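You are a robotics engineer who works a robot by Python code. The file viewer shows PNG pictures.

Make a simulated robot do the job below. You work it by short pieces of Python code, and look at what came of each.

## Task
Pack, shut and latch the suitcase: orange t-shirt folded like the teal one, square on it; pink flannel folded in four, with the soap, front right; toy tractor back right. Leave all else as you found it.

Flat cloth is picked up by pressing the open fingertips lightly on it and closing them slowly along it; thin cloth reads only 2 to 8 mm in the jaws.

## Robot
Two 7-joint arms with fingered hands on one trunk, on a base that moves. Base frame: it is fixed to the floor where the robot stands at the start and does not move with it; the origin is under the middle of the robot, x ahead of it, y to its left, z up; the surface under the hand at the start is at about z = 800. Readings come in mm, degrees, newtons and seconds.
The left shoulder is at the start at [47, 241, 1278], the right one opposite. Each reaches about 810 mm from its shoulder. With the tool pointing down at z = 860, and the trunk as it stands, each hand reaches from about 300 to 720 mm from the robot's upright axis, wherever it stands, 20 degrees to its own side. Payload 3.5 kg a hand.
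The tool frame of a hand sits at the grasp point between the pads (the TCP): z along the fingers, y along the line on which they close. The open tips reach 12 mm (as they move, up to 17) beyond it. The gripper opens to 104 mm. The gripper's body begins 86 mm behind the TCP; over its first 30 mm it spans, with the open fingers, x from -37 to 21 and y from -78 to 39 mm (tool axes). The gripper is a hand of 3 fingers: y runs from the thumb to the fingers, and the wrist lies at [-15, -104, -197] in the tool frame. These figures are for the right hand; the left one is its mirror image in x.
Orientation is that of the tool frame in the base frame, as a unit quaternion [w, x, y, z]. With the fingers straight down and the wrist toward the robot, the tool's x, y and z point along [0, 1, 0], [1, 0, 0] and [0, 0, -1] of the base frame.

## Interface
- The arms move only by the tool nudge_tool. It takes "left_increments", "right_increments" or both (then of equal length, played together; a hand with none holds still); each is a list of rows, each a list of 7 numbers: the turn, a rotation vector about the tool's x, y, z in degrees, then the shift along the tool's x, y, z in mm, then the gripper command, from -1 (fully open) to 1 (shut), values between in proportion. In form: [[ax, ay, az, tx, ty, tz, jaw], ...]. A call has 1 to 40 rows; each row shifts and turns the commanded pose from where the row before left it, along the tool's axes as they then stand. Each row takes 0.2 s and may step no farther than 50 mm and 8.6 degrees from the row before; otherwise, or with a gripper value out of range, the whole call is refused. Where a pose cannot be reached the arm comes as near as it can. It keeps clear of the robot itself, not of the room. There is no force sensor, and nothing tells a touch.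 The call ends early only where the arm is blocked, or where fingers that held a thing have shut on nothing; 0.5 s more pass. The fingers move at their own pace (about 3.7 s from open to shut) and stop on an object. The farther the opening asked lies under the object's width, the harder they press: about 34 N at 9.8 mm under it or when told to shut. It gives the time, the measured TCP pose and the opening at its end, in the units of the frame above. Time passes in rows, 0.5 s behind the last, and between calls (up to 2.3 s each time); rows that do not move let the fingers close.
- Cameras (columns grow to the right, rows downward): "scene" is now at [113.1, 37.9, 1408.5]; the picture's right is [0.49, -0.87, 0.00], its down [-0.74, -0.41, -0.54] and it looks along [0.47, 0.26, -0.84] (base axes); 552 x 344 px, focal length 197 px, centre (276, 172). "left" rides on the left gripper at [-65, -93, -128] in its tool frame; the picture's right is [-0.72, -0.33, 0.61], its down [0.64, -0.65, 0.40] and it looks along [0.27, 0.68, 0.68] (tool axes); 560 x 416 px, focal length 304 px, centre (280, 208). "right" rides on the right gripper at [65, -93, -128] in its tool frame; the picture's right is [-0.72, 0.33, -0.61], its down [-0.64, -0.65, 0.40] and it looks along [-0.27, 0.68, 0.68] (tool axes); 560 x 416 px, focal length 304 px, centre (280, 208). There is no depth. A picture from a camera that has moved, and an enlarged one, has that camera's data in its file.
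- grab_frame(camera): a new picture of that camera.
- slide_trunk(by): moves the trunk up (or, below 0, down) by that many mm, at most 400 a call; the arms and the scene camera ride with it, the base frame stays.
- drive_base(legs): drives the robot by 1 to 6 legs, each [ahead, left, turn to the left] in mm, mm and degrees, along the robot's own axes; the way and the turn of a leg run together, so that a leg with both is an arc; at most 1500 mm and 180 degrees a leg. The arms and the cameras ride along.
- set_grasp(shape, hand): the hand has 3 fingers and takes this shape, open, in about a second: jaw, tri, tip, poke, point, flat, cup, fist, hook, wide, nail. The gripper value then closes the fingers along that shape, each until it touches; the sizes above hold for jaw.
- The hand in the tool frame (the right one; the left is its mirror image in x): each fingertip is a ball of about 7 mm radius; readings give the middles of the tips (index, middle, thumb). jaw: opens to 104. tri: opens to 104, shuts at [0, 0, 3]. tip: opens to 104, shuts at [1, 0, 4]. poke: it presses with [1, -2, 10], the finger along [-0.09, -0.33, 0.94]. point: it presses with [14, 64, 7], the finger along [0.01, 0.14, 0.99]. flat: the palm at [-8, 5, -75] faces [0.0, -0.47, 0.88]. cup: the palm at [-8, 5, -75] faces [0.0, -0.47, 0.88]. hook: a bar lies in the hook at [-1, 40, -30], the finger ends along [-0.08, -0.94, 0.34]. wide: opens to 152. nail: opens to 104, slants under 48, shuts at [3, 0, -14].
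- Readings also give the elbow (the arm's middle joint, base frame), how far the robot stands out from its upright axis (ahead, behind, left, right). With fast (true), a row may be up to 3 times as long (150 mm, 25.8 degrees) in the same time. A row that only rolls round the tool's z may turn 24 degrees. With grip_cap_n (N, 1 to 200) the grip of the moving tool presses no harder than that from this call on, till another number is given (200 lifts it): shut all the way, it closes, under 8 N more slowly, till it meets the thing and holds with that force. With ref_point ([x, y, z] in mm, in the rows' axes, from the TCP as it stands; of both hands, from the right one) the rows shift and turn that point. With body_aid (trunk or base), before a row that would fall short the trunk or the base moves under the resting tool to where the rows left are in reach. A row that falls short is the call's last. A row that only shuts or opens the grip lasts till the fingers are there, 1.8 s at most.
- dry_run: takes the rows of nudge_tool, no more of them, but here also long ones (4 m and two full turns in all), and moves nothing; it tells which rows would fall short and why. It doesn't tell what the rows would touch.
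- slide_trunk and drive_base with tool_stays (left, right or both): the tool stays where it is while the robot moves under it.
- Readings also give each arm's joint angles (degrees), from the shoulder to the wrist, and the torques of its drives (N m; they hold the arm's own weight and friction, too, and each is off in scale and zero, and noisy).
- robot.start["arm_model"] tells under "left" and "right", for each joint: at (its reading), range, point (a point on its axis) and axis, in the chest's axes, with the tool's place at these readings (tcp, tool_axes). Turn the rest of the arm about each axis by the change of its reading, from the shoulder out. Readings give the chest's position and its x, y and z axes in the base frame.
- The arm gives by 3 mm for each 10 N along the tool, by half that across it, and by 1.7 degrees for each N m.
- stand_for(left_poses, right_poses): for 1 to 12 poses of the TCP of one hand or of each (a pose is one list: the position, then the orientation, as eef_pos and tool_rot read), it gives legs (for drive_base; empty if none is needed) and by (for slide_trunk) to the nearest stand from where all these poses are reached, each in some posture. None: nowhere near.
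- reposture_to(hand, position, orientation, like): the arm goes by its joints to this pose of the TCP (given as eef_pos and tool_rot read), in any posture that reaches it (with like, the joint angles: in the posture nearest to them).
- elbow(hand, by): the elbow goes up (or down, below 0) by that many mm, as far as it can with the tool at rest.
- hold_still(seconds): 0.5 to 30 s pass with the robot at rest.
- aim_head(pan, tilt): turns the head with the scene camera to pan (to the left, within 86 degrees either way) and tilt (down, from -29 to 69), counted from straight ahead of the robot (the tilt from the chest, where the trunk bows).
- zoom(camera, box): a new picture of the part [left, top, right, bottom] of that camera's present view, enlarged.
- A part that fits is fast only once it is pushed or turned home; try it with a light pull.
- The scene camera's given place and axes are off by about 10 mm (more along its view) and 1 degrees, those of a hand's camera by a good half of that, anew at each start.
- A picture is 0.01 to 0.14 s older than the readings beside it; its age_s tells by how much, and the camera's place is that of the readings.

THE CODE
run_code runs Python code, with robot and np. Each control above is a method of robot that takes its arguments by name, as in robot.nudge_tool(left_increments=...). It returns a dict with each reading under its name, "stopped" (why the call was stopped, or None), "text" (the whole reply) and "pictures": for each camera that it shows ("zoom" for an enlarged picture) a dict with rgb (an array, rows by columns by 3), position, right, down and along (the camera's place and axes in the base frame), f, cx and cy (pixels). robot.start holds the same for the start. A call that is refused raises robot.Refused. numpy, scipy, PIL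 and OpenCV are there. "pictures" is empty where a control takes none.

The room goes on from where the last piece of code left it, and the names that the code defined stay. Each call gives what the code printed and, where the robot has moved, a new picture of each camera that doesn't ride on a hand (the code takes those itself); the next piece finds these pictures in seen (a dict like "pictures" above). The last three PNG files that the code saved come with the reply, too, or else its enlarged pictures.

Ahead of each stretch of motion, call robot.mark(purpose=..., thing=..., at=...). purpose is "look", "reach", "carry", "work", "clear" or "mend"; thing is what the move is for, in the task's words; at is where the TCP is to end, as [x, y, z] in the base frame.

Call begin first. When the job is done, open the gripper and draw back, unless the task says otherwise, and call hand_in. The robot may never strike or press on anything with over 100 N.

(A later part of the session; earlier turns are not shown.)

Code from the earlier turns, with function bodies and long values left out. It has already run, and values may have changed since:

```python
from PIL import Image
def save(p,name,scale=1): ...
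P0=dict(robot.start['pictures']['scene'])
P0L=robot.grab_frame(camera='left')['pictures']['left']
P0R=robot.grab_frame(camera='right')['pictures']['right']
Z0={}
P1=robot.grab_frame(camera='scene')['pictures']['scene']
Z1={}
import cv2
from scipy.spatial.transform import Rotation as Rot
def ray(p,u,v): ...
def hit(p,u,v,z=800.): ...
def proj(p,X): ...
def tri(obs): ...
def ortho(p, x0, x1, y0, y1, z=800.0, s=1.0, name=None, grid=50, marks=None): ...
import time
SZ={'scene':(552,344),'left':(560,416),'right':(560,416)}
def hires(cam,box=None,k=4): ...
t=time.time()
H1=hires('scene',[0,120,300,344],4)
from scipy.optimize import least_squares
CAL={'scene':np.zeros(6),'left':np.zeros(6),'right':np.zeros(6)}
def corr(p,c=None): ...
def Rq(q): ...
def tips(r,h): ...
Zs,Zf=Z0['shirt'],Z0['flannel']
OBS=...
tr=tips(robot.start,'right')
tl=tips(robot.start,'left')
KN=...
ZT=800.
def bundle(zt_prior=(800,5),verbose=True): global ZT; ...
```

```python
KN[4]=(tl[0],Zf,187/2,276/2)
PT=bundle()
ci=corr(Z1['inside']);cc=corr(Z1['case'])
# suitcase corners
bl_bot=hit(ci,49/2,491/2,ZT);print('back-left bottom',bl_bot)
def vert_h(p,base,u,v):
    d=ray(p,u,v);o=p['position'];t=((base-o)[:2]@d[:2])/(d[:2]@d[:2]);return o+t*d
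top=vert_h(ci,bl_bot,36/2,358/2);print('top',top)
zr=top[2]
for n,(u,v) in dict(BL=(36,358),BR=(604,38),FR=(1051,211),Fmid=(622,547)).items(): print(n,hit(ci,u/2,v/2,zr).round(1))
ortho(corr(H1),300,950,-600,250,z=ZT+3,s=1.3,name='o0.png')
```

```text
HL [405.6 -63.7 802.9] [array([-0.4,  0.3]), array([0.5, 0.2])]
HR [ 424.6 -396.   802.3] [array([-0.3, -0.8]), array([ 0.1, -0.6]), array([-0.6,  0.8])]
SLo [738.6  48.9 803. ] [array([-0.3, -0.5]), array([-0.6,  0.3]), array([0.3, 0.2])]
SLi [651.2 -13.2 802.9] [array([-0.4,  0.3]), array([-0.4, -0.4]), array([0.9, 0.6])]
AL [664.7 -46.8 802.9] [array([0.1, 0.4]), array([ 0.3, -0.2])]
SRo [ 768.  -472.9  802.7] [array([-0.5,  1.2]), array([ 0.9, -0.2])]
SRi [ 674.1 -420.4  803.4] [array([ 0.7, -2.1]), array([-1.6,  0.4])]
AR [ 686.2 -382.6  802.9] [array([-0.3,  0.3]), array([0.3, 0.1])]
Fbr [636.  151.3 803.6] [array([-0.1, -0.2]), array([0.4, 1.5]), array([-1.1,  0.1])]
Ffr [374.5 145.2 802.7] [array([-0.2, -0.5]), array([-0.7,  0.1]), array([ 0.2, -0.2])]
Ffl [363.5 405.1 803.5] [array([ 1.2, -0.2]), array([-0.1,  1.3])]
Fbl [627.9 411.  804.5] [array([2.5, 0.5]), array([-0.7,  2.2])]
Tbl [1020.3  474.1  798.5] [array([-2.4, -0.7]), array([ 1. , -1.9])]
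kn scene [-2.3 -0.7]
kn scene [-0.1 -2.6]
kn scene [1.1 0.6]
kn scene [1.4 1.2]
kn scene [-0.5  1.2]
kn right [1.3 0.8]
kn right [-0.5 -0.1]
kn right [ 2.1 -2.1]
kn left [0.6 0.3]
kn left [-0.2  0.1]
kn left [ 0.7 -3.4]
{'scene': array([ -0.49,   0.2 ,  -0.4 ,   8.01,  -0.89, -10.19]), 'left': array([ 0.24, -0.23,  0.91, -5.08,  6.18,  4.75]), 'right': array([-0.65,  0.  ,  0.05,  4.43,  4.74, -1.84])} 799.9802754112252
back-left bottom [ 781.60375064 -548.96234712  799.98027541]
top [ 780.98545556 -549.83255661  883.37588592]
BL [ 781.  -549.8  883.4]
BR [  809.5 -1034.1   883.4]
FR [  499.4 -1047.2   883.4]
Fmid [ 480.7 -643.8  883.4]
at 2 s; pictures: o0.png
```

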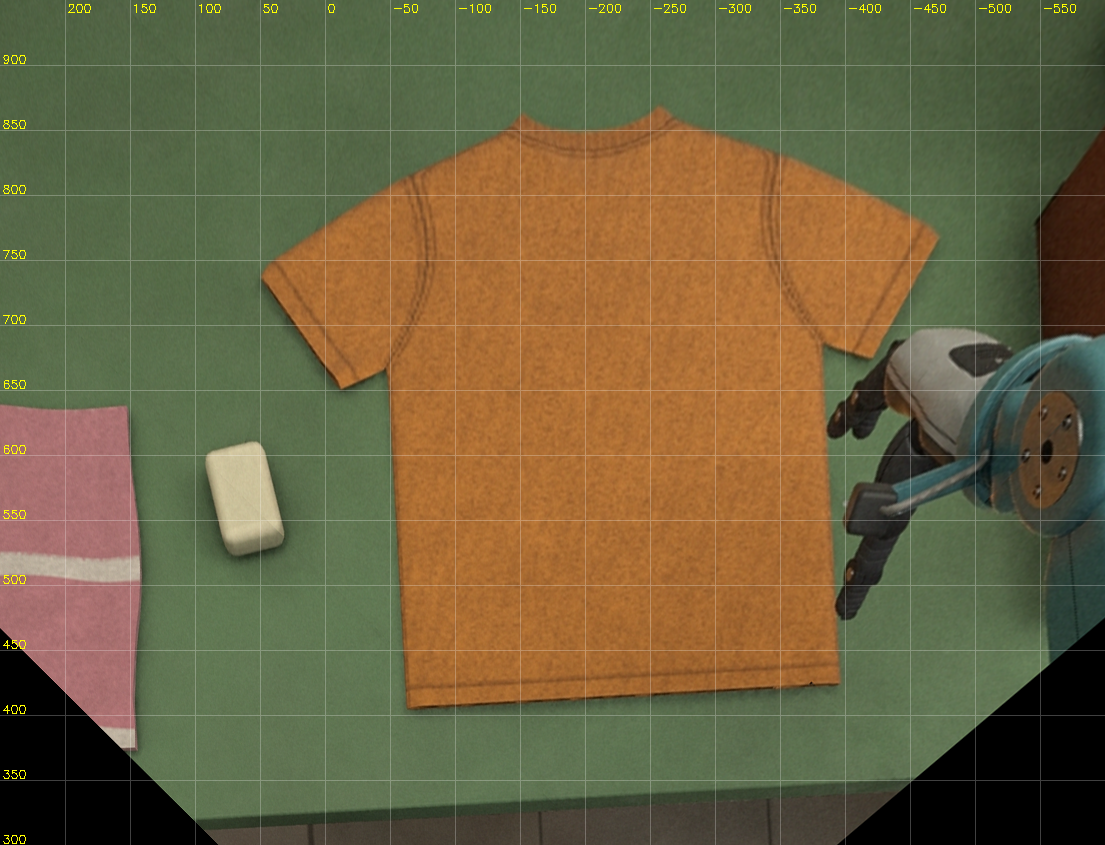

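```python
AM=robot.start['arm_model']
def fk(h,q,full=False):
    m=AM[h];R=np.eye(3);t=np.zeros(3);pts=[];axs=[]
    for i in range(7):
        a=np.array(m['axis'][i]);a=a/np.linalg.norm(a);p=np.array(m['point'][i])
        pts.append(R@p+t);axs.append(R@a)
        Ri=Rot.from_rotvec(a*np.radians(q[i]-m['at'][i])).as_matrix()
        t=t+R@(p-Ri@p);R=R@Ri
    P=R@np.array(m['tcp'])+t;RR=R@np.array(m['tool_axes']).T
    return (P,RR,np.array(pts),np.array(axs)) if full else (P,RR)
def quat(R):
    q=Rot.from_matrix(R).as_quat();return [float(q[3]),float(q[0]),float(q[1]),float(q[2])]
RD=np.array([[0,1,0],[1,0,0],[0,0,-1.]]).T
def Rz(a): return Rot.from_euler('z',a,degrees=True).as_matrix()
def Rx(a): return Rot.from_euler('x',a,degrees=True).as_matrix()
def Ry(a): return Rot.from_euler('y',a,degrees=True).as_matrix()
def ori(yaw=0,roll=0,pitch=0):
    # fingers down, thumb->fingers along yaw; roll about that line; pitch about tool x
    return Rz(yaw)@Rx(roll)@Ry(pitch)@RD
def pose(p,R): return [float(x) for x in p]+quat(R)
for L,Rr in [([pose([725,25,812],ori(0))],[pose([430,-75,812],ori(0))]),
             ([pose([725,25,812],ori(0)),pose([735,-290,812],ori(0))],[pose([430,-75,812],ori(0)),pose([435,-200,812],ori(0))]),
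             ([pose([830,-130,812],ori(0)),pose([430,-150,812],ori(0))],[pose([840,-290,812],ori(0)),pose([435,-300,812],ori(0))]),
             ([pose([950,-130,812],ori(0))],[pose([950,-290,812],ori(0))]),
             ]:
    r=robot.stand_for(left_poses=L,right_poses=Rr);print(r['text']);print({k:v for k,v in r.items() if k not in('text',)})
c0=corr(P0)
for uv in [(245,247),(290,277),(278,270),(161,200)]:
    print(uv,[hit(c0,*uv,z).round() for z in (0,150,300)])
print(c0['position'])
```

```text
legs: [[0.0, 0.0, -15.0]]
by: -300.0
{'stopped': None, 'legs': [[0.0, 0.0, -15.0]], 'by': -300.0, 'pictures': {}}
legs: [[75.0, 0.0, 0.0], [0.0, 0.0, -60.0]]
by: -100.0
{'stopped': None, 'legs': [[75.0, 0.0, 0.0], [0.0, 0.0, -60.0]], 'by': -100.0, 'pictures': {}}
legs: None
by: None
{'stopped': None, 'legs': None, 'by': None, 'pictures': {}}
legs: None
by: None
{'stopped': None, 'legs': None, 'by': None, 'pictures': {}}
(245, 247) [array([256., 343.,   0.]), array([241., 310., 150.]), array([226., 277., 300.])]
(290, 277) [array([247.,  -9.,   0.]), array([232.,  -5., 150.]), array([218.,  -1., 300.])]
(278, 270) [array([244.,  77.,   0.]), array([230.,  72., 150.]), array([216.,  67., 300.])]
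(161, 200) [array([ 223., 1108.,   -0.]), array([212., 993., 150.]), array([200., 879., 300.])]
[ 112.87920204   28.60038162 1417.57253739]
at 2 s; pictures: scene
```

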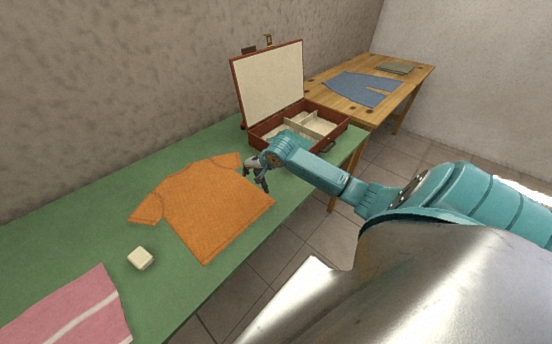

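```python
def mirror(p):
    q=dict(p);M=np.array([1,-1,1.])
    for k in('position','right','down','along'): q[k]=np.array(p[k])*M
    return q
print(tri([(mirror(corr(P0)),326/2,402/2),(corr(P1),622/2,512/2)]))
def ik(h,P,R,q0,w=0.02,qref=None):
    lo,hi=np.array(AM[h]['range']).T
    qref=np.array(q0 if qref is None else qref,float)
    def f(q):
        p,r=fk(h,q)
        return np.concatenate([p-P,Rot.from_matrix(r@R.T).as_rotvec()*300,w*(q-qref)])
    s=least_squares(f,np.clip(q0,lo+2.1,hi-2.1),bounds=(lo+2,hi-2))
    e=f(s.x);return s.x,np.linalg.norm(e[:3]),np.linalg.norm(e[3:6])/300*57.3
for x in (650,700,750,800,850,900):
  for name,R in dict(down=ori(0),side=ori(90),side_t30=ori(90,30),pitch=ori(0,0,-20)).items():
    r=robot.stand_for(right_poses=[pose([x,-240,812],R)]);print(x,name,R[:,2].round(2),r['legs'],r['by'])
```

```text
(array([ 122.94016936, -127.08521553, 1285.56216935]), [array([-0.3,  0.5]), array([-0.3, -0.5])])
650 down [ 0.  0. -1.] [] -200.0
650 side [ 0.  0. -1.] [[150.0, 0.0, 0.0]] -200.0
650 side_t30 [-0.5   0.   -0.87] [[150.0, -75.0, 0.0], [0.0, 0.0, 15.0]] -200.0
650 pitch [ 0.34  0.   -0.94] [] -100.0
700 down [ 0.  0. -1.] [] -300.0
700 side [ 0.  0. -1.] [[150.0, -75.0, 0.0]] -200.0
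700 side_t30 [-0.5   0.   -0.87] [[225.0, -75.0, 0.0], [0.0, 0.0, 30.0]] -100.0
700 pitch [ 0.34  0.   -0.94] [] -200.0
750 down [ 0.  0. -1.] [[75.0, 0.0, 0.0]] -200.0
750 side [ 0.  0. -1.] [[150.0, -75.0, 0.0], [0.0, 0.0, 15.0]] -200.0
750 side_t30 [-0.5   0.   -0.87] [[225.0, -150.0, 0.0], [0.0, 0.0, 60.0]] -100.0
750 pitch [ 0.34  0.   -0.94] [] -300.0
800 down [ 0.  0. -1.] [[150.0, 0.0, 0.0]] -200.0
800 side [ 0.  0. -1.] [[225.0, -75.0, 0.0], [0.0, 0.0, 30.0]] -100.0
800 side_t30 [-0.5   0.   -0.87] [[225.0, -225.0, 0.0], [0.0, 0.0, 60.0]] -100.0
800 pitch [ 0.34  0.   -0.94] [[75.0, 0.0, 0.0]] -200.0
850 down [ 0.  0. -1.] [[150.0, 0.0, 0.0], [0.0, 0.0, 15.0]] -200.0
850 side [ 0.  0. -1.] [[225.0, -150.0, 0.0], [0.0, 0.0, 30.0]] -100.0
850 side_t30 [-0.5   0.   -0.87] [[225.0, -225.0, 0.0], [0.0, 0.0, 60.0]] -100.0
850 pitch [ 0.34  0.   -0.94] [[150.0, 0.0, 0.0]] -200.0
900 down [ 0.  0. -1.] [[225.0, 0.0, 0.0], [0.0, 0.0, 15.0]] -100.0
900 side [ 0.  0. -1.] [[225.0, -225.0, 0.0], [0.0, 0.0, 60.0]] -100.0
900 side_t30 [-0.5   0.   -0.87] None None
900 pitch [ 0.34  0.   -0.94] [[150.0, 0.0, 0.0], [0.0, 0.0, 15.0]] -200.0
at 2 s; pictures: scene
```

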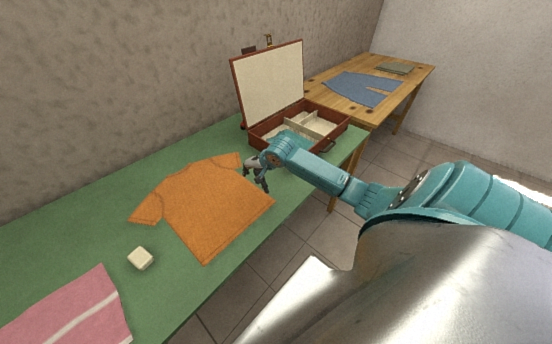

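```python
from scipy.spatial.transform import Slerp
from scipy.interpolate import CubicSpline, PchipInterpolator
ST=dict(robot.start)
def upd(r):
    for k,v in r.items():
        if k not in('pictures','text'): ST[k]=v
    return r
def cur(h): return np.array(ST[h+'_eef_pos'],float),Rq(ST[h+'_tool_rot'])
def rows_from(p0,R0,seq):
    rows=[]
    for p,R,g in seq:
        dt=R0.T@(np.asarray(p,float)-p0);dr=Rot.from_matrix(R0.T@R).as_rotvec(degrees=True)
        rows.append([float(x) for x in (*dr,*dt,g)]);p0,R0=np.asarray(p,float),R
    return rows
TH=3.3
C0=np.array([415.1,-229.9,0])
def S(u,v,z=0): return C0+Rz(TH)@np.array([u,v,0.])+[0,0,800+z]
def emu(stand,seq):
    bx,by,bh,dz=stand
    return [(Rz(-bh)@(p-np.array([bx,by,dz])),Rz(-bh)@R,g) for p,R,g in seq]
def dry(L=None,Rr=None,stand=None,show=True):
    kw={}
    for h,s in(('left',L),('right',Rr)):
        if s is not None:
            if stand is not None: s=emu(stand,s)
            kw[h+'_increments']=rows_from(*cur(h),s)
    r=robot.dry_run(**kw)
    if show: print(r['text'])
    return r
def stand_uv(u,v,dz,dh=0):
    p=S(u,v);return (p[0],p[1],TH+dh,dz)
for st in [stand_uv(-330,0,-200),stand_uv(-330,80,-200),stand_uv(-300,0,-150)]:
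    print('--',np.round(st))
    L=[(S(320,235,80),ori(TH),0),(S(320,235,12),ori(TH,-20),0),(S(320,95,140),ori(TH,0),0),(S(320,-45,25),ori(TH,-30),0)]
    Rr=[(S(25,150,80),ori(TH+30),0),(S(25,150,12),ori(TH+30),0),(S(25,95,60),ori(TH+30),0),(S(25,40,25),ori(TH+30),0)]
    r=dry(L,Rr,st)
print(r.keys())
```

```text
-- [  86. -249.    3. -200.]
every row is in reach
left fingertips at the last pose, as now bent (base frame): [[708.0, -52.0, 1025.0], [709.0, -38.0, 1015.0], [591.0, -46.0, 1023.0]]
right fingertips at the last pose, as now bent (base frame): [[402.0, 74.0, 1022.0], [412.0, 60.0, 1021.0], [304.0, 11.0, 1023.0]]
-- [  81. -169.    3. -200.]
every row is in reach
left fingertips at the last pose, as now bent (base frame): [[708.0, -132.0, 1025.0], [709.0, -118.0, 1015.0], [591.0, -126.0, 1023.0]]
right fingertips at the last pose, as now bent (base frame): [[402.0, -6.0, 1022.0], [412.0, -20.0, 1021.0], [304.0, -69.0, 1023.0]]
-- [ 116. -247.    3. -150.]
every row is in reach
left fingertips at the last pose, as now bent (base frame): [[678.0, -52.0, 975.0], [679.0, -37.0, 965.0], [561.0, -46.0, 973.0]]
right fingertips at the last pose, as now bent (base frame): [[372.0, 74.0, 972.0], [382.0, 60.0, 971.0], [274.0, 11.0, 973.0]]
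dict_keys(['stopped', 'text', 'every row is in reach', 'left fingertips at the last pose, as now bent (base frame)', 'right fingertips at the last pose, as now bent (base frame)', 'pictures'])
at 2 s; pictures: scene
```

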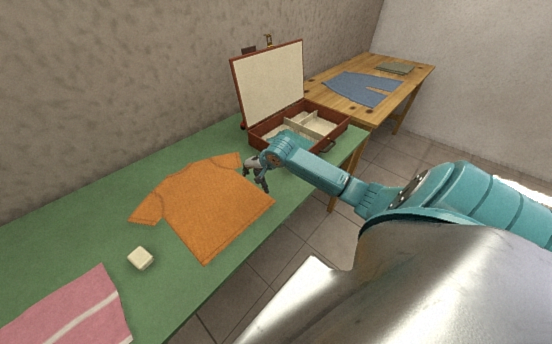

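```python
for st in [stand_uv(-300,0,-150),stand_uv(-290,0,-150),stand_uv(-300,0,-200)]:
  for sg in (1,-1):
    for yw,rl in((0,40),(15,40),(0,25)):
        far=[(S(320,sg*240,100),ori(TH),0),(S(320,sg*240,10),ori(TH,0),0),(S(320,sg*95,150),ori(TH,sg*rl*.6),0),(S(320,-sg*50,20),ori(TH-sg*yw,sg*rl),0)]
        near=[(S(30,sg*155,100),ori(TH+sg*yw),0),(S(30,sg*155,10),ori(TH+sg*yw),0),(S(30,sg*95,65),ori(TH+sg*yw,sg*rl*.6),0),(S(30,sg*35,20),ori(TH+sg*yw,sg*rl),0)]
        r=dry(*( (far,near) if sg>0 else (near,far)),st,show=False)
        print(np.round(st),sg,yw,rl,r['text'].split('\nleft fingertips')[0][:400])
```

```text
[ 116. -247.    3. -150.] 1 0 40 left hand would fall short: row 4 (row 4: joint 2 at its end (1 is at the shoulder); short by 74.0 mm and 6.0 degrees; no clear posture reaches the last pose from here; it does with the base 71.0 mm ahead and -71.0 to the left; it does with the tool turned by [-21.0, -16.0, -14.0] degrees about the base axes; with body_aid the robot looks for a place from which the rows are in reach)
[ 116. -247.    3. -150.] 1 15 40 left hand would fall short: row 4 (row 4: joint 2 at its end (1 is at the shoulder); short by 36.0 mm and 4.0 degrees; the last pose is in reach with the trunk moved by -200.0 mm; with body_aid the robot looks for a place from which the rows are in reach)
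[ 116. -247.    3. -150.] 1 0 25 left hand would fall short: row 4 (row 4: joint 2 at its end (1 is at the shoulder); short by 35.0 mm and 2.0 degrees; the last pose is in reach with the trunk moved by -100.0 mm; with body_aid the robot looks for a place from which the rows are in reach)
[ 116. -247.    3. -150.] -1 0 40 left hand would fall short: row 1, 2, 3, 4 (row 1: joint 4 at its end (1 is at the shoulder); short by 525.0 mm and 0.0 degrees; another posture of the arm reaches the last pose; with body_aid the robot looks for a place from which the rows are in reach)
right hand would fall short: row 4 (row 4: joint 2 at its end (1 is at the shoulder); short by 74.0 mm and 6.0 degrees; no clear posture reaches 
[ 116. -247.    3. -150.] -1 15 40 left hand would fall short: row 1, 2, 3, 4 (row 1: joint 4 at its end (1 is at the shoulder); short by 525.0 mm and 15.0 degrees; another posture of the arm reaches the last pose; with body_aid the robot looks for a place from which the rows are in reach)
right hand would fall short: row 4 (row 4: joint 2 at its end (1 is at the shoulder); short by 34.0 mm and 4.0 degrees; the last pose is in reac
[ 116. -247.    3. -150.] -1 0 25 left hand would fall short: row 1, 2, 3, 4 (row 1: joint 4 at its end (1 is at the shoulder); short by 525.0 mm and 0.0 degrees; another posture of the arm reaches the last pose; with body_aid the robot looks for a place from which the rows are in reach)
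right hand would fall short: row 4 (row 4: joint 2 at its end (1 is at the shoulder); short by 34.0 mm and 2.0 degrees; the last pose is in reach
[ 126. -247.    3. -150.] 1 0 40 left hand would fall short: row 4 (row 4: joint 2 at its end (1 is at the shoulder); short by 66.0 mm and 5.0 degrees; no clear posture reaches the last pose from here; it does with the base 71.0 mm ahead and -71.0 to the left; it does with the tool turned by [-21.0, -16.0, -14.0] degrees about the base axes; with body_aid the robot looks for a place from which the rows are in reach)
right hand wo
[ 126. -247.    3. -150.] 1 15 40 left hand would fall short: row 4 (row 4: joint 2 at its end (1 is at the shoulder); short by 25.0 mm and 3.0 degrees; the last pose is in reach with the trunk moved by -150.0 mm; with body_aid the robot looks for a place from which the rows are in reach)
[ 126. -247.    3. -150.] 1 0 25 left hand would fall short: row 4 (row 4: the arm would meet the other arm; short by 35.0 mm and 2.0 degrees; the last pose is in reach with the trunk moved by -200.0 mm; with body_aid the robot looks for a place from which the rows are in reach)
right hand would fall short: row 3, 4 (row 3: the arm would meet the robot's body; short by 15.0 mm and 3.0 degrees; another posture of the arm reaches t
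[ 126. -247.    3. -150.] -1 0 40 left hand would fall short: row 1, 2, 3, 4 (row 1: joint 4 at its end (1 is at the shoulder); short by 524.0 mm and 0.0 degrees; another posture of the arm reaches the last pose; with body_aid the robot looks for a place from which the rows are in reach)
right hand would fall short: row 4 (row 4: joint 2 at its end (1 is at the shoulder); short by 66.0 mm and 5.0 degrees; no clear posture reaches 
[ 126. -247.    3. -150.] -1 15 40 left hand would fall short: row 1, 2, 3, 4 (row 1: joint 4 at its end (1 is at the shoulder); short by 524.0 mm and 15.0 degrees; another posture of the arm reaches the last pose; with body_aid the robot looks for a place from which the rows are in reach)
right hand would fall short: row 4 (row 4: joint 2 at its end (1 is at the shoulder); short by 25.0 mm and 3.0 degrees; the last pose is in reac
[ 126. -247.    3. -150.] -1 0 25 left hand would fall short: row 1, 2, 3, 4 (row 1: joint 4 at its end (1 is at the shoulder); short by 524.0 mm and 0.0 degrees; another posture of the arm reaches the last pose; with body_aid the robot looks for a place from which the rows are in reach)
right hand would fall short: row 4 (row 4: joint 2 at its end (1 is at the shoulder); short by 24.0 mm and 1.0 degrees; the last pose is in reach
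[ 116. -247.    3. -200.] 1 0 40 left hand would fall short: row 4 (row 4: joint 2 at its end (1 is at the shoulder); short by 69.0 mm and 6.0 degrees; no clear posture reaches the last pose from here; it does with the base 71.0 mm ahead and -71.0 to the left; it does with the tool turned by [-21.0, -16.0, -14.0] degrees about the base axes; with body_aid the robot looks for a place from which the rows are in reach)
[ 116. -247.    3. -200.] 1 15 40 left hand would fall short: row 4 (row 4: joint 2 at its end (1 is at the shoulder); short by 23.0 mm and 3.0 degrees; the last pose is in reach with the trunk moved by -100.0 mm; with body_aid the robot looks for a place from which the rows are in reach)
[ 116. -247.    3. -200.] 1 0 25 left hand would fall short: row 4 (row 4: joint 2 at its end (1 is at the shoulder); short by 25.0 mm and 1.0 degrees; the last pose is in reach with the trunk moved by -100.0 mm; with body_aid the robot looks for a place from which the rows are in reach)
[ 116. -247.    3. -200.] -1 0 40 left hand would fall short: row 1, 2, 3, 4 (row 1: joint 4 at its end (1 is at the shoulder); short by 536.0 mm and 0.0 degrees; another posture of the arm reaches the last pose; with body_aid the robot looks for a place from which the rows are in reach)
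right hand would fall short: row 4 (row 4: joint 2 at its end (1 is at the shoulder); short by 68.0 mm and 6.0 degrees; no clear posture reaches 
[ 116. -247.    3. -200.] -1 15 40 left hand would fall short: row 1, 2, 3, 4 (row 1: joint 4 at its end (1 is at the shoulder); short by 536.0 mm and 15.0 degrees; another posture of the arm reaches the last pose; with body_aid the robot looks for a place from which the rows are in reach)
right hand would fall short: row 4 (row 4: joint 2 at its end (1 is at the shoulder); short by 22.0 mm and 2.0 degrees; the last pose is in reac
[ 116. -247.    3. -200.] -1 0 25 left hand would fall short: row 1, 2, 3, 4 (row 1: joint 4 at its end (1 is at the shoulder); short by 536.0 mm and 0.0 degrees; another posture of the arm reaches the last pose; with body_aid the robot looks for a place from which the rows are in reach)
right hand would fall short: row 4 (row 4: joint 2 at its end (1 is at the shoulder); short by 25.0 mm and 1.0 degrees; the last pose is in reach
at 2 s; pictures: scene
```

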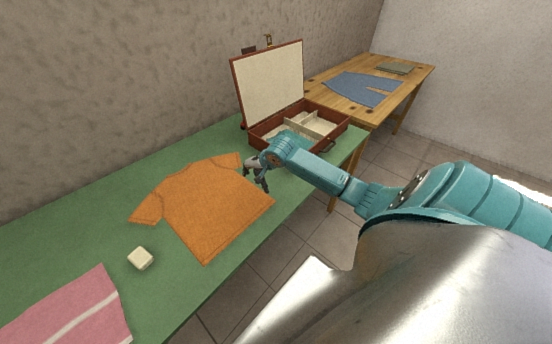

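```python
def interp(seq,n=6):
    out=[]
    for (p0,R0,g0),(p1,R1,g1) in zip(seq[:-1],seq[1:]):
        sl=Slerp([0,1],Rot.from_matrix([R0,R1]))
        for t in np.arange(1,n+1)/n: out.append((p0+(p1-p0)*t,sl(t).as_matrix(),g0+(g1-g0)*t))
    return [seq[0]]+out
def brief(r):
    import re
    t=r['text'].split('\nleft fingertips')[0].split('\nright fingertips')[0]
    return ' | '.join(re.sub(r'\(1 is at the shoulder\)|; with body_aid.*','',x)[:200] for x in t.split('\n'))
for st in [stand_uv(-310,0,-150),stand_uv(-310,0,-200),stand_uv(-300,100,-150,-15),stand_uv(-290,170,-150,-25)]:
    for yf,rf,yn,rn in((-30,0,15,25),(-30,20,15,25),(-45,20,30,35),(-15,30,0,35),(-20,45,-10,45)):
        far=[(S(325,240,100),ori(TH+yf),0),(S(325,240,10),ori(TH+yf),0),(S(325,95,150),Rx(rf*.6)@ori(TH+yf),0),(S(325,-50,20),Rx(rf)@ori(TH+yf),0)]
        near=[(S(30,155,100),ori(TH+yn),0),(S(30,155,10),ori(TH+yn),0),(S(30,95,65),Rx(rn*.6)@ori(TH+yn),0),(S(30,35,20),Rx(rn)@ori(TH+yn),0)]
        r=dry(interp(far,3),interp(near,3),st,show=False)
        print(np.round(st),yf,rf,yn,rn,brief(r))
```

```text
[ 106. -248.    3. -150.] -30 0 15 25 every row is in reach
[ 106. -248.    3. -150.] -30 20 15 25 left hand would fall short: row 10 (row 10: joint 2 at its end ; short by 13.0 mm and 1.0 degrees; the last pose is in reach with the trunk moved by -50.0 mm
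[ 106. -248.    3. -150.] -45 20 30 35 left hand would fall short: row 10 (row 10: joint 2 at its end ; short by 29.0 mm and 1.0 degrees; the last pose is in reach with the trunk moved by -50.0 mm
[ 106. -248.    3. -150.] -15 30 0 35 left hand would fall short: row 10 (row 10: joint 2 at its end ; short by 44.0 mm and 3.0 degrees; the last pose is in reach with the trunk moved by -150.0 mm
[ 106. -248.    3. -150.] -20 45 -10 45 left hand would fall short: row 9, 10 (row 9: joint 2 at its end ; short by 12.0 mm and 1.0 degrees; no clear posture reaches the last pose from here; it does with the base 100.0 mm ahead and 0.0 to t
[ 106. -248.    3. -200.] -30 0 15 25 every row is in reach
[ 106. -248.    3. -200.] -30 20 15 25 every row is in reach
[ 106. -248.    3. -200.] -45 20 30 35 left hand would fall short: row 10 (row 10: joint 2 at its end ; short by 19.0 mm and 1.0 degrees; the last pose is in reach with the trunk moved by -50.0 mm
[ 106. -248.    3. -200.] -15 30 0 35 left hand would fall short: row 10 (row 10: joint 2 at its end ; short by 34.0 mm and 2.0 degrees; the last pose is in reach with the trunk moved by -150.0 mm
[ 106. -248.    3. -200.] -20 45 -10 45 left hand would fall short: row 9, 10 (row 9: joint 2 at its end ; short by 9.0 mm and 1.0 degrees; no clear posture reaches the last pose from here; it does with the base 71.0 mm ahead and -71.0 to t
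[ 110. -147.  -12. -150.] -30 0 15 25 every row is in reach
[ 110. -147.  -12. -150.] -30 20 15 25 every row is in reach
[ 110. -147.  -12. -150.] -45 20 30 35 every row is in reach
[ 110. -147.  -12. -150.] -15 30 0 35 left hand would fall short: row 10 (row 10: joint 2 at its end ; short by 33.0 mm and 2.0 degrees; the last pose is in reach with the trunk moved by -100.0 mm
[ 110. -147.  -12. -150.] -20 45 -10 45 left hand would fall short: row 9, 10 (row 9: joint 2 at its end ; short by 5.0 mm and 0.0 degrees; the last pose is in reach with the trunk moved by -250.0 mm | right hand would fall short: row 5, 6, 7, 8, 9, 10 (row 5: the arm would meet the robot's body; short by 4.0 mm and 1.0 degrees; another posture of the arm reaches the last pose
[ 116.  -77.  -22. -150.] -30 0 15 25 right hand would fall short: row 2, 3, 4, 5, 6, 7, 8, 9, 10 (row 2: the arm would meet the robot's body; short by 15.0 mm and 0.0 degrees; another posture of the arm reaches the last pose
[ 116.  -77.  -22. -150.] -30 20 15 25 right hand would fall short: row 2, 3, 4, 5, 6, 7, 8, 9, 10 (row 2: the arm would meet the robot's body; short by 15.0 mm and 0.0 degrees; another posture of the arm reaches the last pose
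[ 116.  -77.  -22. -150.] -45 20 30 35 right hand would fall short: row 1, 2, 3, 4, 5, 6 (row 1: the arm would meet the robot's body; short by 56.0 mm and 6.0 degrees; another posture of the arm reaches the last pose
[ 116.  -77.  -22. -150.] -15 30 0 35 left hand would fall short: row 10 (row 10: the arm is stretched; short by 39.0 mm and 2.0 degrees; the last pose is in reach with the trunk moved by -100.0 mm | right hand would fall short: row 3, 4, 5 (row 3: the arm would meet the robot's body; short by 31.0 mm and 0.0 degrees; another posture of the arm reaches the last pose
[ 116.  -77.  -22. -150.] -20 45 -10 45 left hand would fall short: row 9, 10 (row 9: the arm is stretched; short by 10.0 mm and 1.0 degrees; the last pose is in reach with the trunk moved by -250.0 mm | right hand would fall short: row 2, 3, 4, 5, 6 (row 2: the arm would meet the robot's body; short by 14.0 mm and 0.0 degrees; another posture of the arm reaches the last pose
at 2 s; pictures: scene
```

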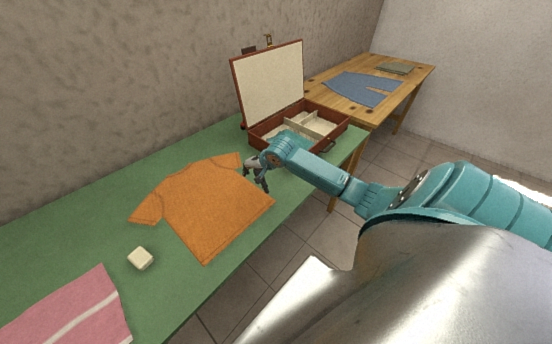

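```python
from scipy.spatial.transform import RotationSpline
G={'left':-1.,'right':-1.}
CMD={'left':None,'right':None}
def gv(op): return float(np.clip(1-2*op/104.,-1,1))
def start_pose(h): return CMD[h] if CMD[h] is not None else cur(h)
def plan(ways,vmax=36.,wmax=7.,ease=True,minrows=1,starts=None):
    # ways: {hand:[(p,R,g),...]} same number of waypoints; smooth path through them
    hs=list(ways);W={}
    for h in hs:
        p,R=(starts[h] if starts else start_pose(h));W[h]=[(np.array(p,float),R,G[h])]+[(np.array(a,float),b,(G[h] if c is None else c)) for a,b,c in ways[h]]
    n=len(W[hs[0]]);d=np.zeros(n-1)
    for h in hs:
        for i in range(n-1):
            d[i]=max(d[i],np.linalg.norm(W[h][i+1][0]-W[h][i][0])/vmax,Rot.from_matrix(W[h][i][1].T@W[h][i+1][1]).magnitude()*57.3/wmax,1e-3)
    s=np.r_[0,np.cumsum(d)]
    f={h:(PchipInterpolator(s,np.array([w[0] for w in W[h]])),Slerp(s,Rot.from_matrix([w[1] for w in W[h]])),np.array([w[2] for w in W[h]])) for h in hs}
    ss=np.linspace(0,s[-1],600);dd=np.zeros(599)
    for h in hs:
        P=f[h][0](ss);RR=f[h][1](ss)
        dd=np.maximum(dd,np.maximum(np.linalg.norm(np.diff(P,axis=0),axis=1)/vmax,(RR[:-1].inv()*RR[1:]).magnitude()*57.3/wmax))
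    c=np.r_[0,np.cumsum(dd+1e-7)];T=c[-1]
    N=max(int(np.ceil(T+(1.5 if ease else 0))),minrows)
    w=np.ones(N)
    if ease and N>=4: w[0]=w[-1]=0.45;w[1]=w[-2]=0.85
    cc=np.cumsum(w)/w.sum()*T
    sq=np.clip(np.interp(cc,c,ss),0,s[-1]);sq[-1]=s[-1]
    return {h:[(f[h][0](t),f[h][1](t).as_matrix(),float(np.interp(t,s,f[h][2]))) for t in sq] for h in hs}
def status(hs=('left','right')):
    for h in hs:
        e=''
        if CMD[h] is not None: e=' err '+str((np.array(ST[h+'_eef_pos'])-CMD[h][0]).round(1))+' %.1fdeg'%(Rot.from_matrix(cur(h)[1].T@CMD[h][1]).magnitude()*57.3)
        print(h,ST[h+'_eef_pos'],'open',ST[h+'_opening'],'elbow',ST[h+'_elbow'],e,'\n   q',ST[h+'_joint angles'],'tq',ST[h+'_joint torques'],'\n   tips',tips(ST,h).round(1).tolist())
def run(seqs,quiet=False,**kw):
    n=len(next(iter(seqs.values())));r=None
    for i in range(0,n,40):
        k={h+'_increments':rows_from(*start_pose(h),s[i:i+40]) for h,s in seqs.items()}
        r=upd(robot.nudge_tool(**k,**kw))
        for h,s in seqs.items():
            l=s[min(i+40,n)-1];CMD[h]=(np.array(l[0],float),l[1]);G[h]=l[2]
        if r['stopped']:
            print('STOPPED',r['stopped']);print(r['text'][:600])
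            for h in seqs: CMD[h]=None
            break
    if not quiet: print('rows',n,'t',ST['time_s']);status(list(seqs))
    return r
def check(seqs):
    n=len(next(iter(seqs.values())));idx=np.unique(np.linspace(0,n-1,min(n,40)).round().astype(int))
    r=robot.dry_run(**{h+'_increments':rows_from(*start_pose(h),[s[i] for i in idx]) for h,s in seqs.items()})
    b=brief(r);print('dry:',b);return 'every row is in reach' in b
def go(ways,vmax=36.,wmax=7.,chk=True,quiet=False,minrows=1,ease=True,**kw):
    sq=plan(ways,vmax,wmax,ease,minrows)
    if chk and not check(sq): print('NOT RUN');return None
    return run(sq,quiet,**kw)
def base(r):
    upd(r);CMD['left']=CMD['right']=None
    print('stopped',r['stopped'],'base',ST['robot x, y, heading'],'chest',ST['chest position'],ST['chest axes'][0],'travel',ST['trunk travel left (down, up)'],'out',ST['stands out']);return r
def drive_to(x,y,hd,**kw):
    bx,by,bh=ST['robot x, y, heading'];d=Rz(-bh)@np.array([x-bx,y-by,0]);dh=hd-bh
    # arc correction: constant body velocity
    if abs(dh)>1e-3:
        a=np.radians(dh);d=Rz(-dh/2)@d*(a/2)/np.sin(a/2)
    return base(robot.drive_base(legs=[[float(d[0]),float(d[1]),float(dh)]],**kw))
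st=stand_uv(-310,0,0)
Lp=emu(st,[(S(325,240,260),ori(TH-30),gv(42))]);Rp=emu(st,[(S(30,155,260),ori(TH+15),gv(42))])
robot.mark(purpose='reach',thing='orange t-shirt',at=[float(x) for x in S(325,240,10)])
r=go({'left':[(np.array([400,340,1020.]),ori(-8),-0.5),Lp[0]],'right':[(np.array([470,-290,1000.]),ori(3),-0.5),Rp[0]]},vmax=42)
if r is not None and not r['stopped']:
    drive_to(st[0],st[1],TH)
    status()
    H2=hires('scene',[180,30,460,260],4);save(H2,'h2.png')
```

```text
dry: every row is in reach
rows 16 t 5.5
left [635.1, 239.1, 1059.1] open 42.8 elbow [299.0, 355.0, 1152.0]  err [ 0.1 -0.9 -0.9] 0.3deg 
   q [62.6, 24.6, -26.8, 69.4, 49.2, -81.0, -13.1] tq [14.74, 2.23, 3.78, 4.65, 0.22, 0.41, 0.01] 
   tips [[656.6, 220.4, 1055.4], [664.6, 234.3, 1054.9], [611.4, 252.9, 1055.9]]
right [340.1, 155.2, 1059.7] open 42.8 elbow [327.0, -147.0, 1207.0]  err [ 0.1  0.2 -0.3] 0.3deg 
   q [79.7, -12.5, -84.5, 103.3, 39.7, -104.8, 89.8] tq [15.15, -1.86, 7.24, 0.88, -0.56, -0.03, -0.04] 
   tips [[365.1, 168.1, 1055.8], [369.8, 152.0, 1056.0], [311.9, 148.2, 1056.2]]
stopped None base [102.9, -249.1, 3.0] chest [131.5, -248.5, 1278.8] [0.9956, 0.0537, -0.0767] travel [-373.0, 381.0] out [700.0, 240.0, 420.0, 300.0]
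left [725.0, 23.6, 1059.6] open 42.8 elbow [382.9, 121.0, 1152.0]  
   q [62.5, 24.7, -26.7, 69.5, 49.2, -80.9, -13.1] tq [14.29, 1.37, 3.65, 4.33, 0.22, 0.44, -0.03] 
   tips [[747.5, 6.1, 1055.9], [754.8, 20.4, 1055.4], [700.6, 36.1, 1056.4]]
right [435.0, -76.9, 1060.1] open 42.8 elbow [439.0, -380.0, 1206.0]  
   q [79.5, -12.2, -84.2, 103.5, 39.7, -104.6, 89.7] tq [15.1, -1.65, 6.93, 0.52, -0.48, 0.01, 0.02] 
   tips [[459.3, -62.6, 1056.1], [464.8, -78.4, 1056.2], [407.2, -85.5, 1056.7]]
at 8 s; pictures: scene, h2.png
```

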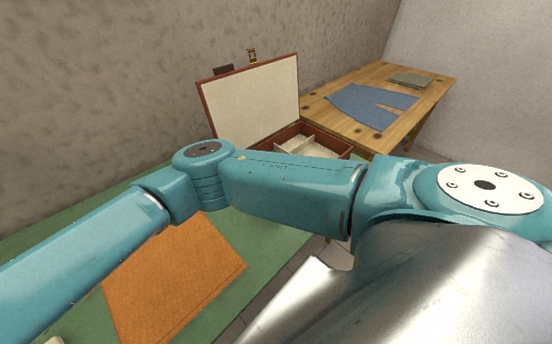

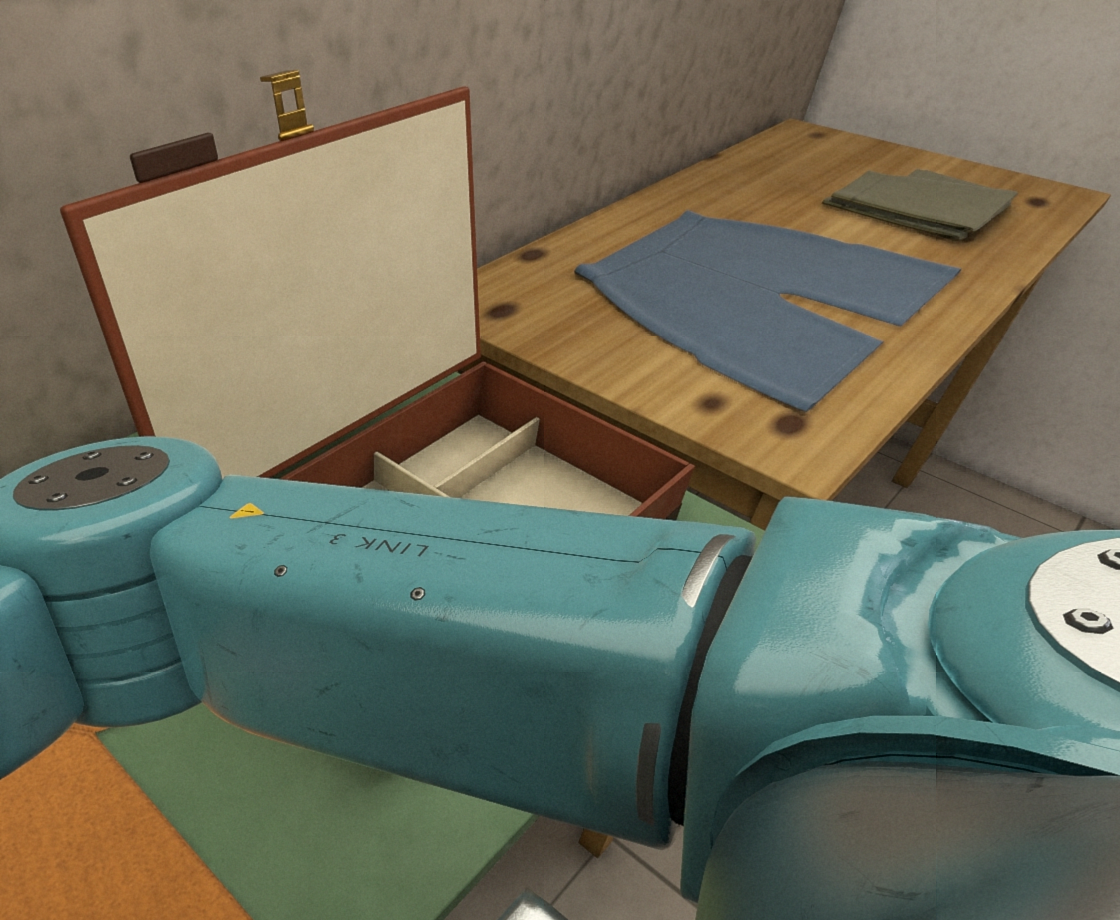

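```python
robot.mark(purpose='reach',thing='orange t-shirt',at=[float(x) for x in S(30,155,10)])
r=go({'right':[(S(30,155,70),ori(TH+15),None)]})
H2=hires('scene',[170,110,370,240],6);save(H2,'h2.png')
```

```text
dry: every row is in reach
rows 7 t 9.4
right [435.9, -73.3, 869.8] open 42.8 elbow [368.0, -399.0, 1070.0]  err [-0.2  0.1 -0.2] 0.2deg 
   q [49.7, -9.4, -92.0, 87.7, 9.3, -87.6, 81.0] tq [13.32, -3.99, 5.33, 2.58, -0.58, -0.02, -0.03] 
   tips [[460.1, -59.0, 865.8], [465.7, -74.7, 865.9], [408.1, -81.9, 866.4]]
at 9 s; pictures: scene, h2.png
```

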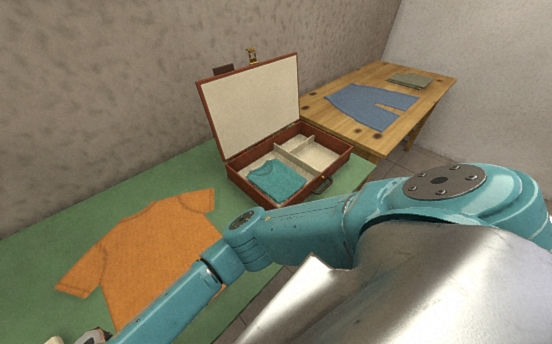

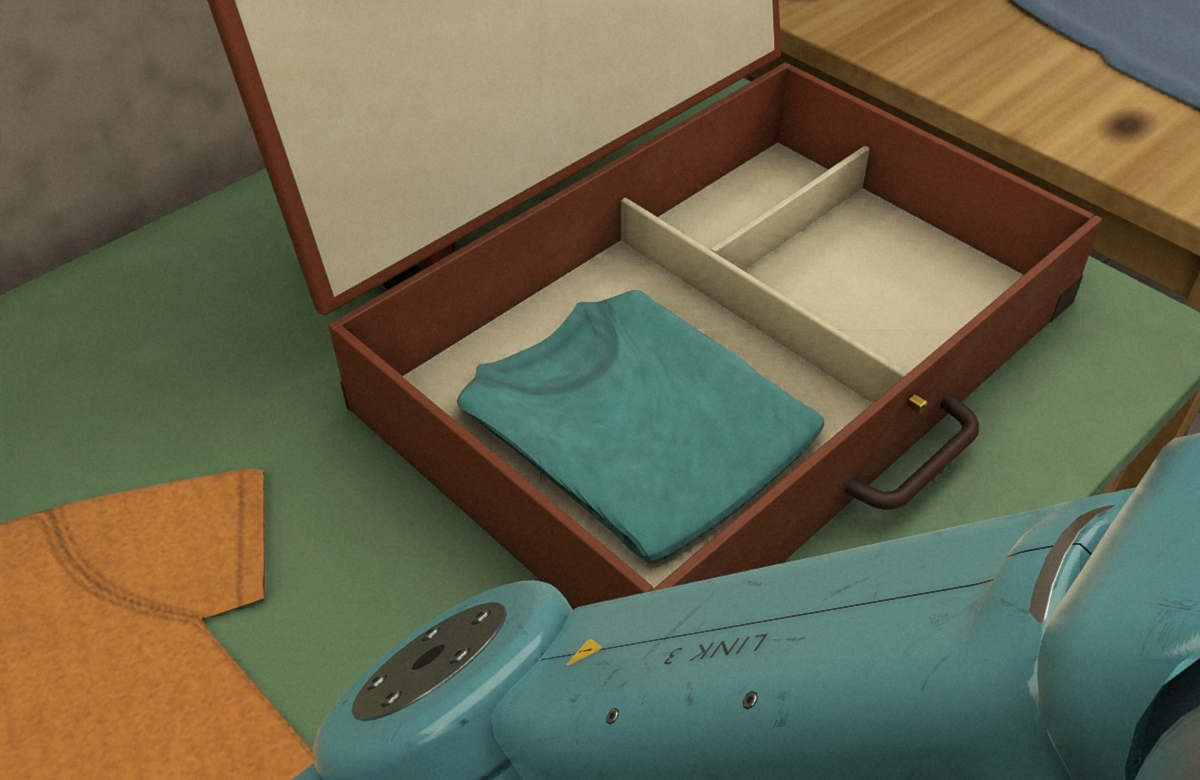

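```python
c2=corr(H2);ci=corr(Z1['inside'])
for n,a,b in [('BL',(36,358),(330,327)),('BR',(604,38),(786,62)),('FR',(1051,211),(1102,217)),('BLbot',(49,491),(347,407)),('divback top',(398,217),(624,199)),('div2 top',(723,148),(867,147)),('floor BR',(590,158),(778,142)),('neckR',(346,353),(579,302)),('neckL',(221,430),(476,366)),('stud',(830,429),(918,402))]:
    X,e=tri([(ci,a[0]/2,a[1]/2),(c2,*b)]);print(n,X.round(1),e)
HL2=hires('scene',[185,40,320,170],6)
HS2=hires('scene',[40,170,260,344],5)
ortho(c2,440,840,-1080,-520,z=825,s=2,name='o0.png')
z=robot.zoom(camera='scene',box=[238,152,316,206])['pictures']['zoom'];save(z,'a.png',2)
save(HL2,'b.png')
```

```text
BL [ 772.8 -544.3  889.6] [array([0.3, 0.3]), array([-0.4, -0.4])]
BR [  799.1 -1018.9   892.1] [array([-0.4, -0.3]), array([0.6, 0.4])]
FR [  501.1 -1051.4   881. ] [array([0., 0.]), array([-0., -0.])]
BLbot [ 777.5 -545.3  805. ] [array([-0.7, -0.6]), array([1. , 0.8])]
divback top [ 779.7 -813.8  857.6] [array([-0.2, -0.2]), array([0.3, 0.2])]
div2 top [  699.4 -1017.8   856.2] [array([-0.4, -0.2]), array([0.6, 0.3])]
floor BR [  795.5 -1014.9   813.4] [array([-0., -0.]), array([0., 0.])]
neckR [ 742.6 -734.4  819.2] [array([-0.1, -0. ]), array([0.1, 0.1])]
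neckL [ 735.  -631.   822.7] [array([-0.4, -0.3]), array([0.6, 0.4])]
stud [ 476.7 -804.4  869.3] [array([-0.3, -0.1]), array([0.5, 0.2])]
at 9 s; pictures: o0.png, a.png, b.png
```

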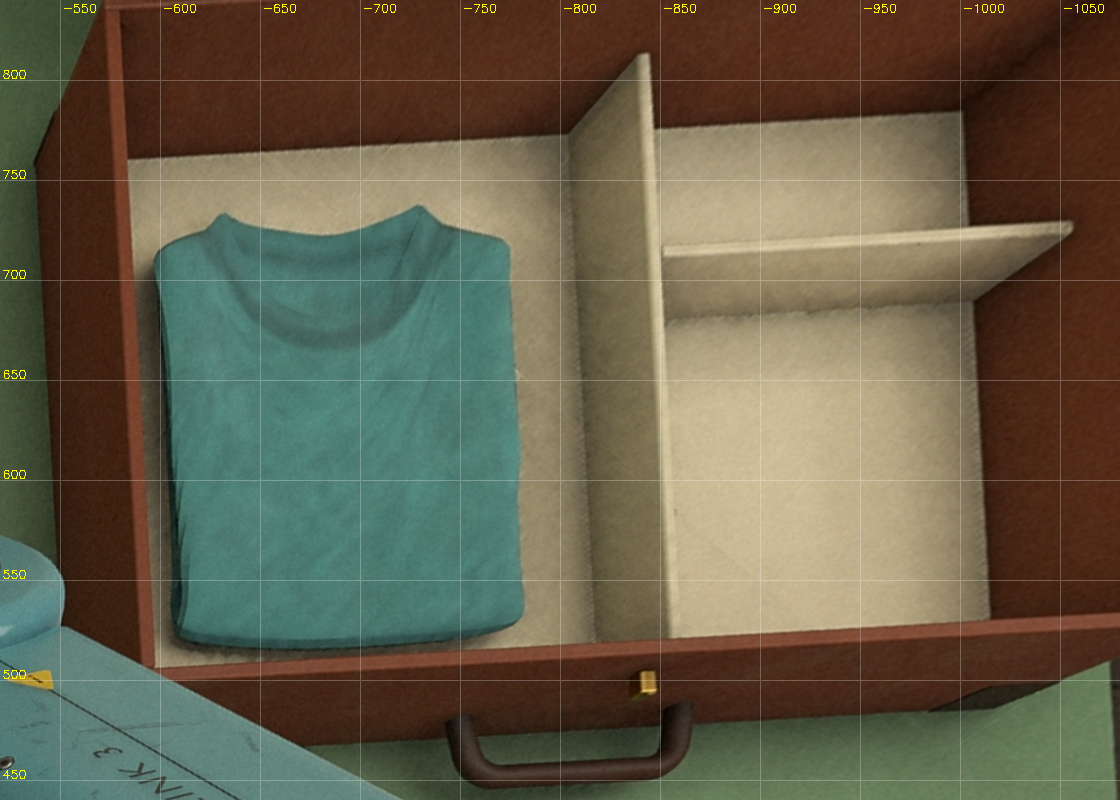

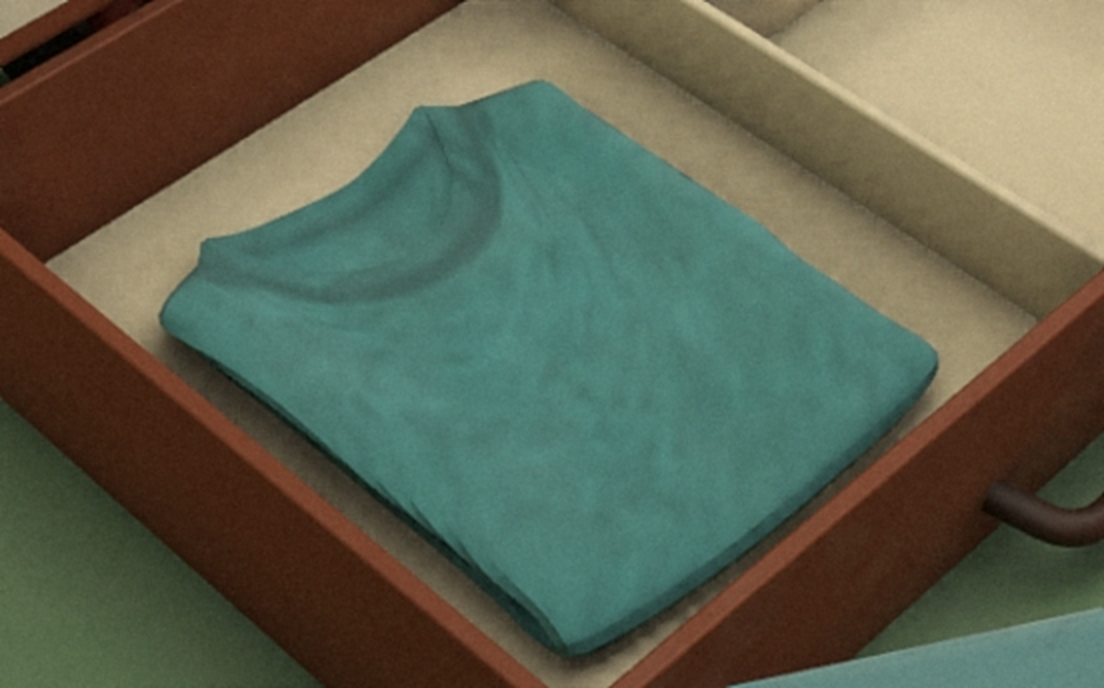

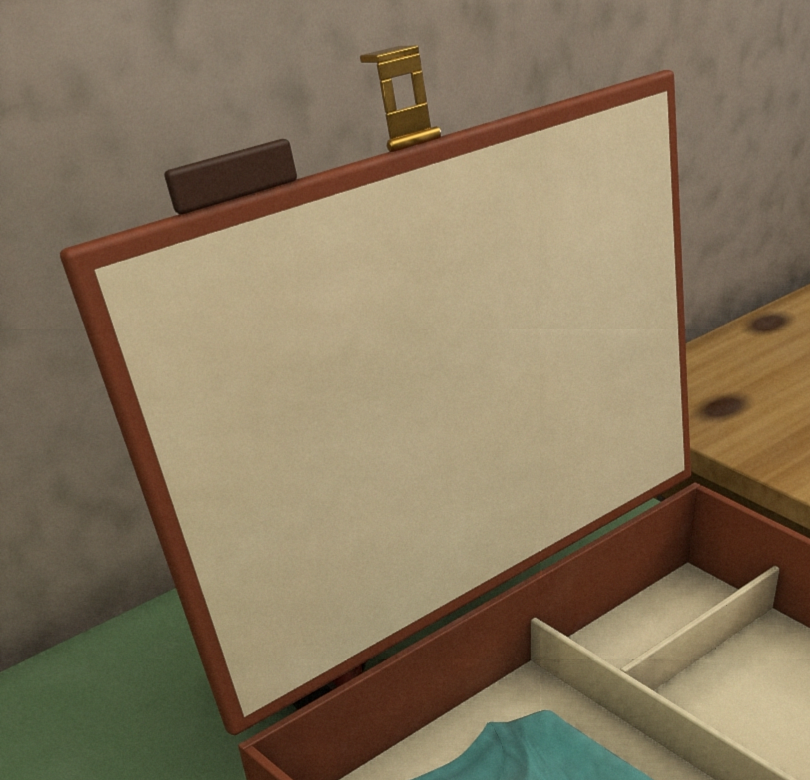

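```python
robot.mark(purpose='reach',thing='orange t-shirt',at=[float(x) for x in S(325,240,10)])
base(robot.slide_trunk(by=-195,tool_stays='right'))
upd(robot.aim_head(pan=8,tilt=45))
status()
H3=hires('scene',[120,70,440,330],4);save(H3,'h3.png')
PL=robot.grab_frame(camera='left')['pictures']['left'];PL['cam']='left';save(PL,'left.png',2)
PR=robot.grab_frame(camera='right')['pictures']['right'];PR['cam']='right';save(PR,'right.png',2)
```

```text
stopped None base [103.1, -249.6, 3.0] chest [191.8, -245.2, 1084.3] [0.9681, 0.0523, -0.245] travel [-178.0, 576.0] out [700.0, 240.0, 450.0, 310.0]
left [725.2, 23.3, 865.0] open 42.8 elbow [407.0, 147.0, 920.0]  
   q [62.2, 29.6, -21.7, 90.4, 49.1, -88.3, -5.4] tq [12.45, 2.48, 3.93, 4.06, 0.19, 0.48, -0.06] 
   tips [[747.7, 5.8, 861.3], [755.0, 20.1, 860.8], [700.8, 35.8, 861.8]]
right [435.9, -73.6, 870.2] open 42.8 elbow [481.0, -351.0, 991.0]  
   q [85.0, -17.8, -83.6, 109.5, 37.3, -115.2, 94.6] tq [13.31, -2.36, 6.69, 0.58, -0.44, -0.04, -0.04] 
   tips [[460.2, -59.3, 866.2], [465.7, -75.1, 866.3], [408.1, -82.2, 866.8]]
at 14 s; pictures: scene, h3.png, left.png, right.png
```

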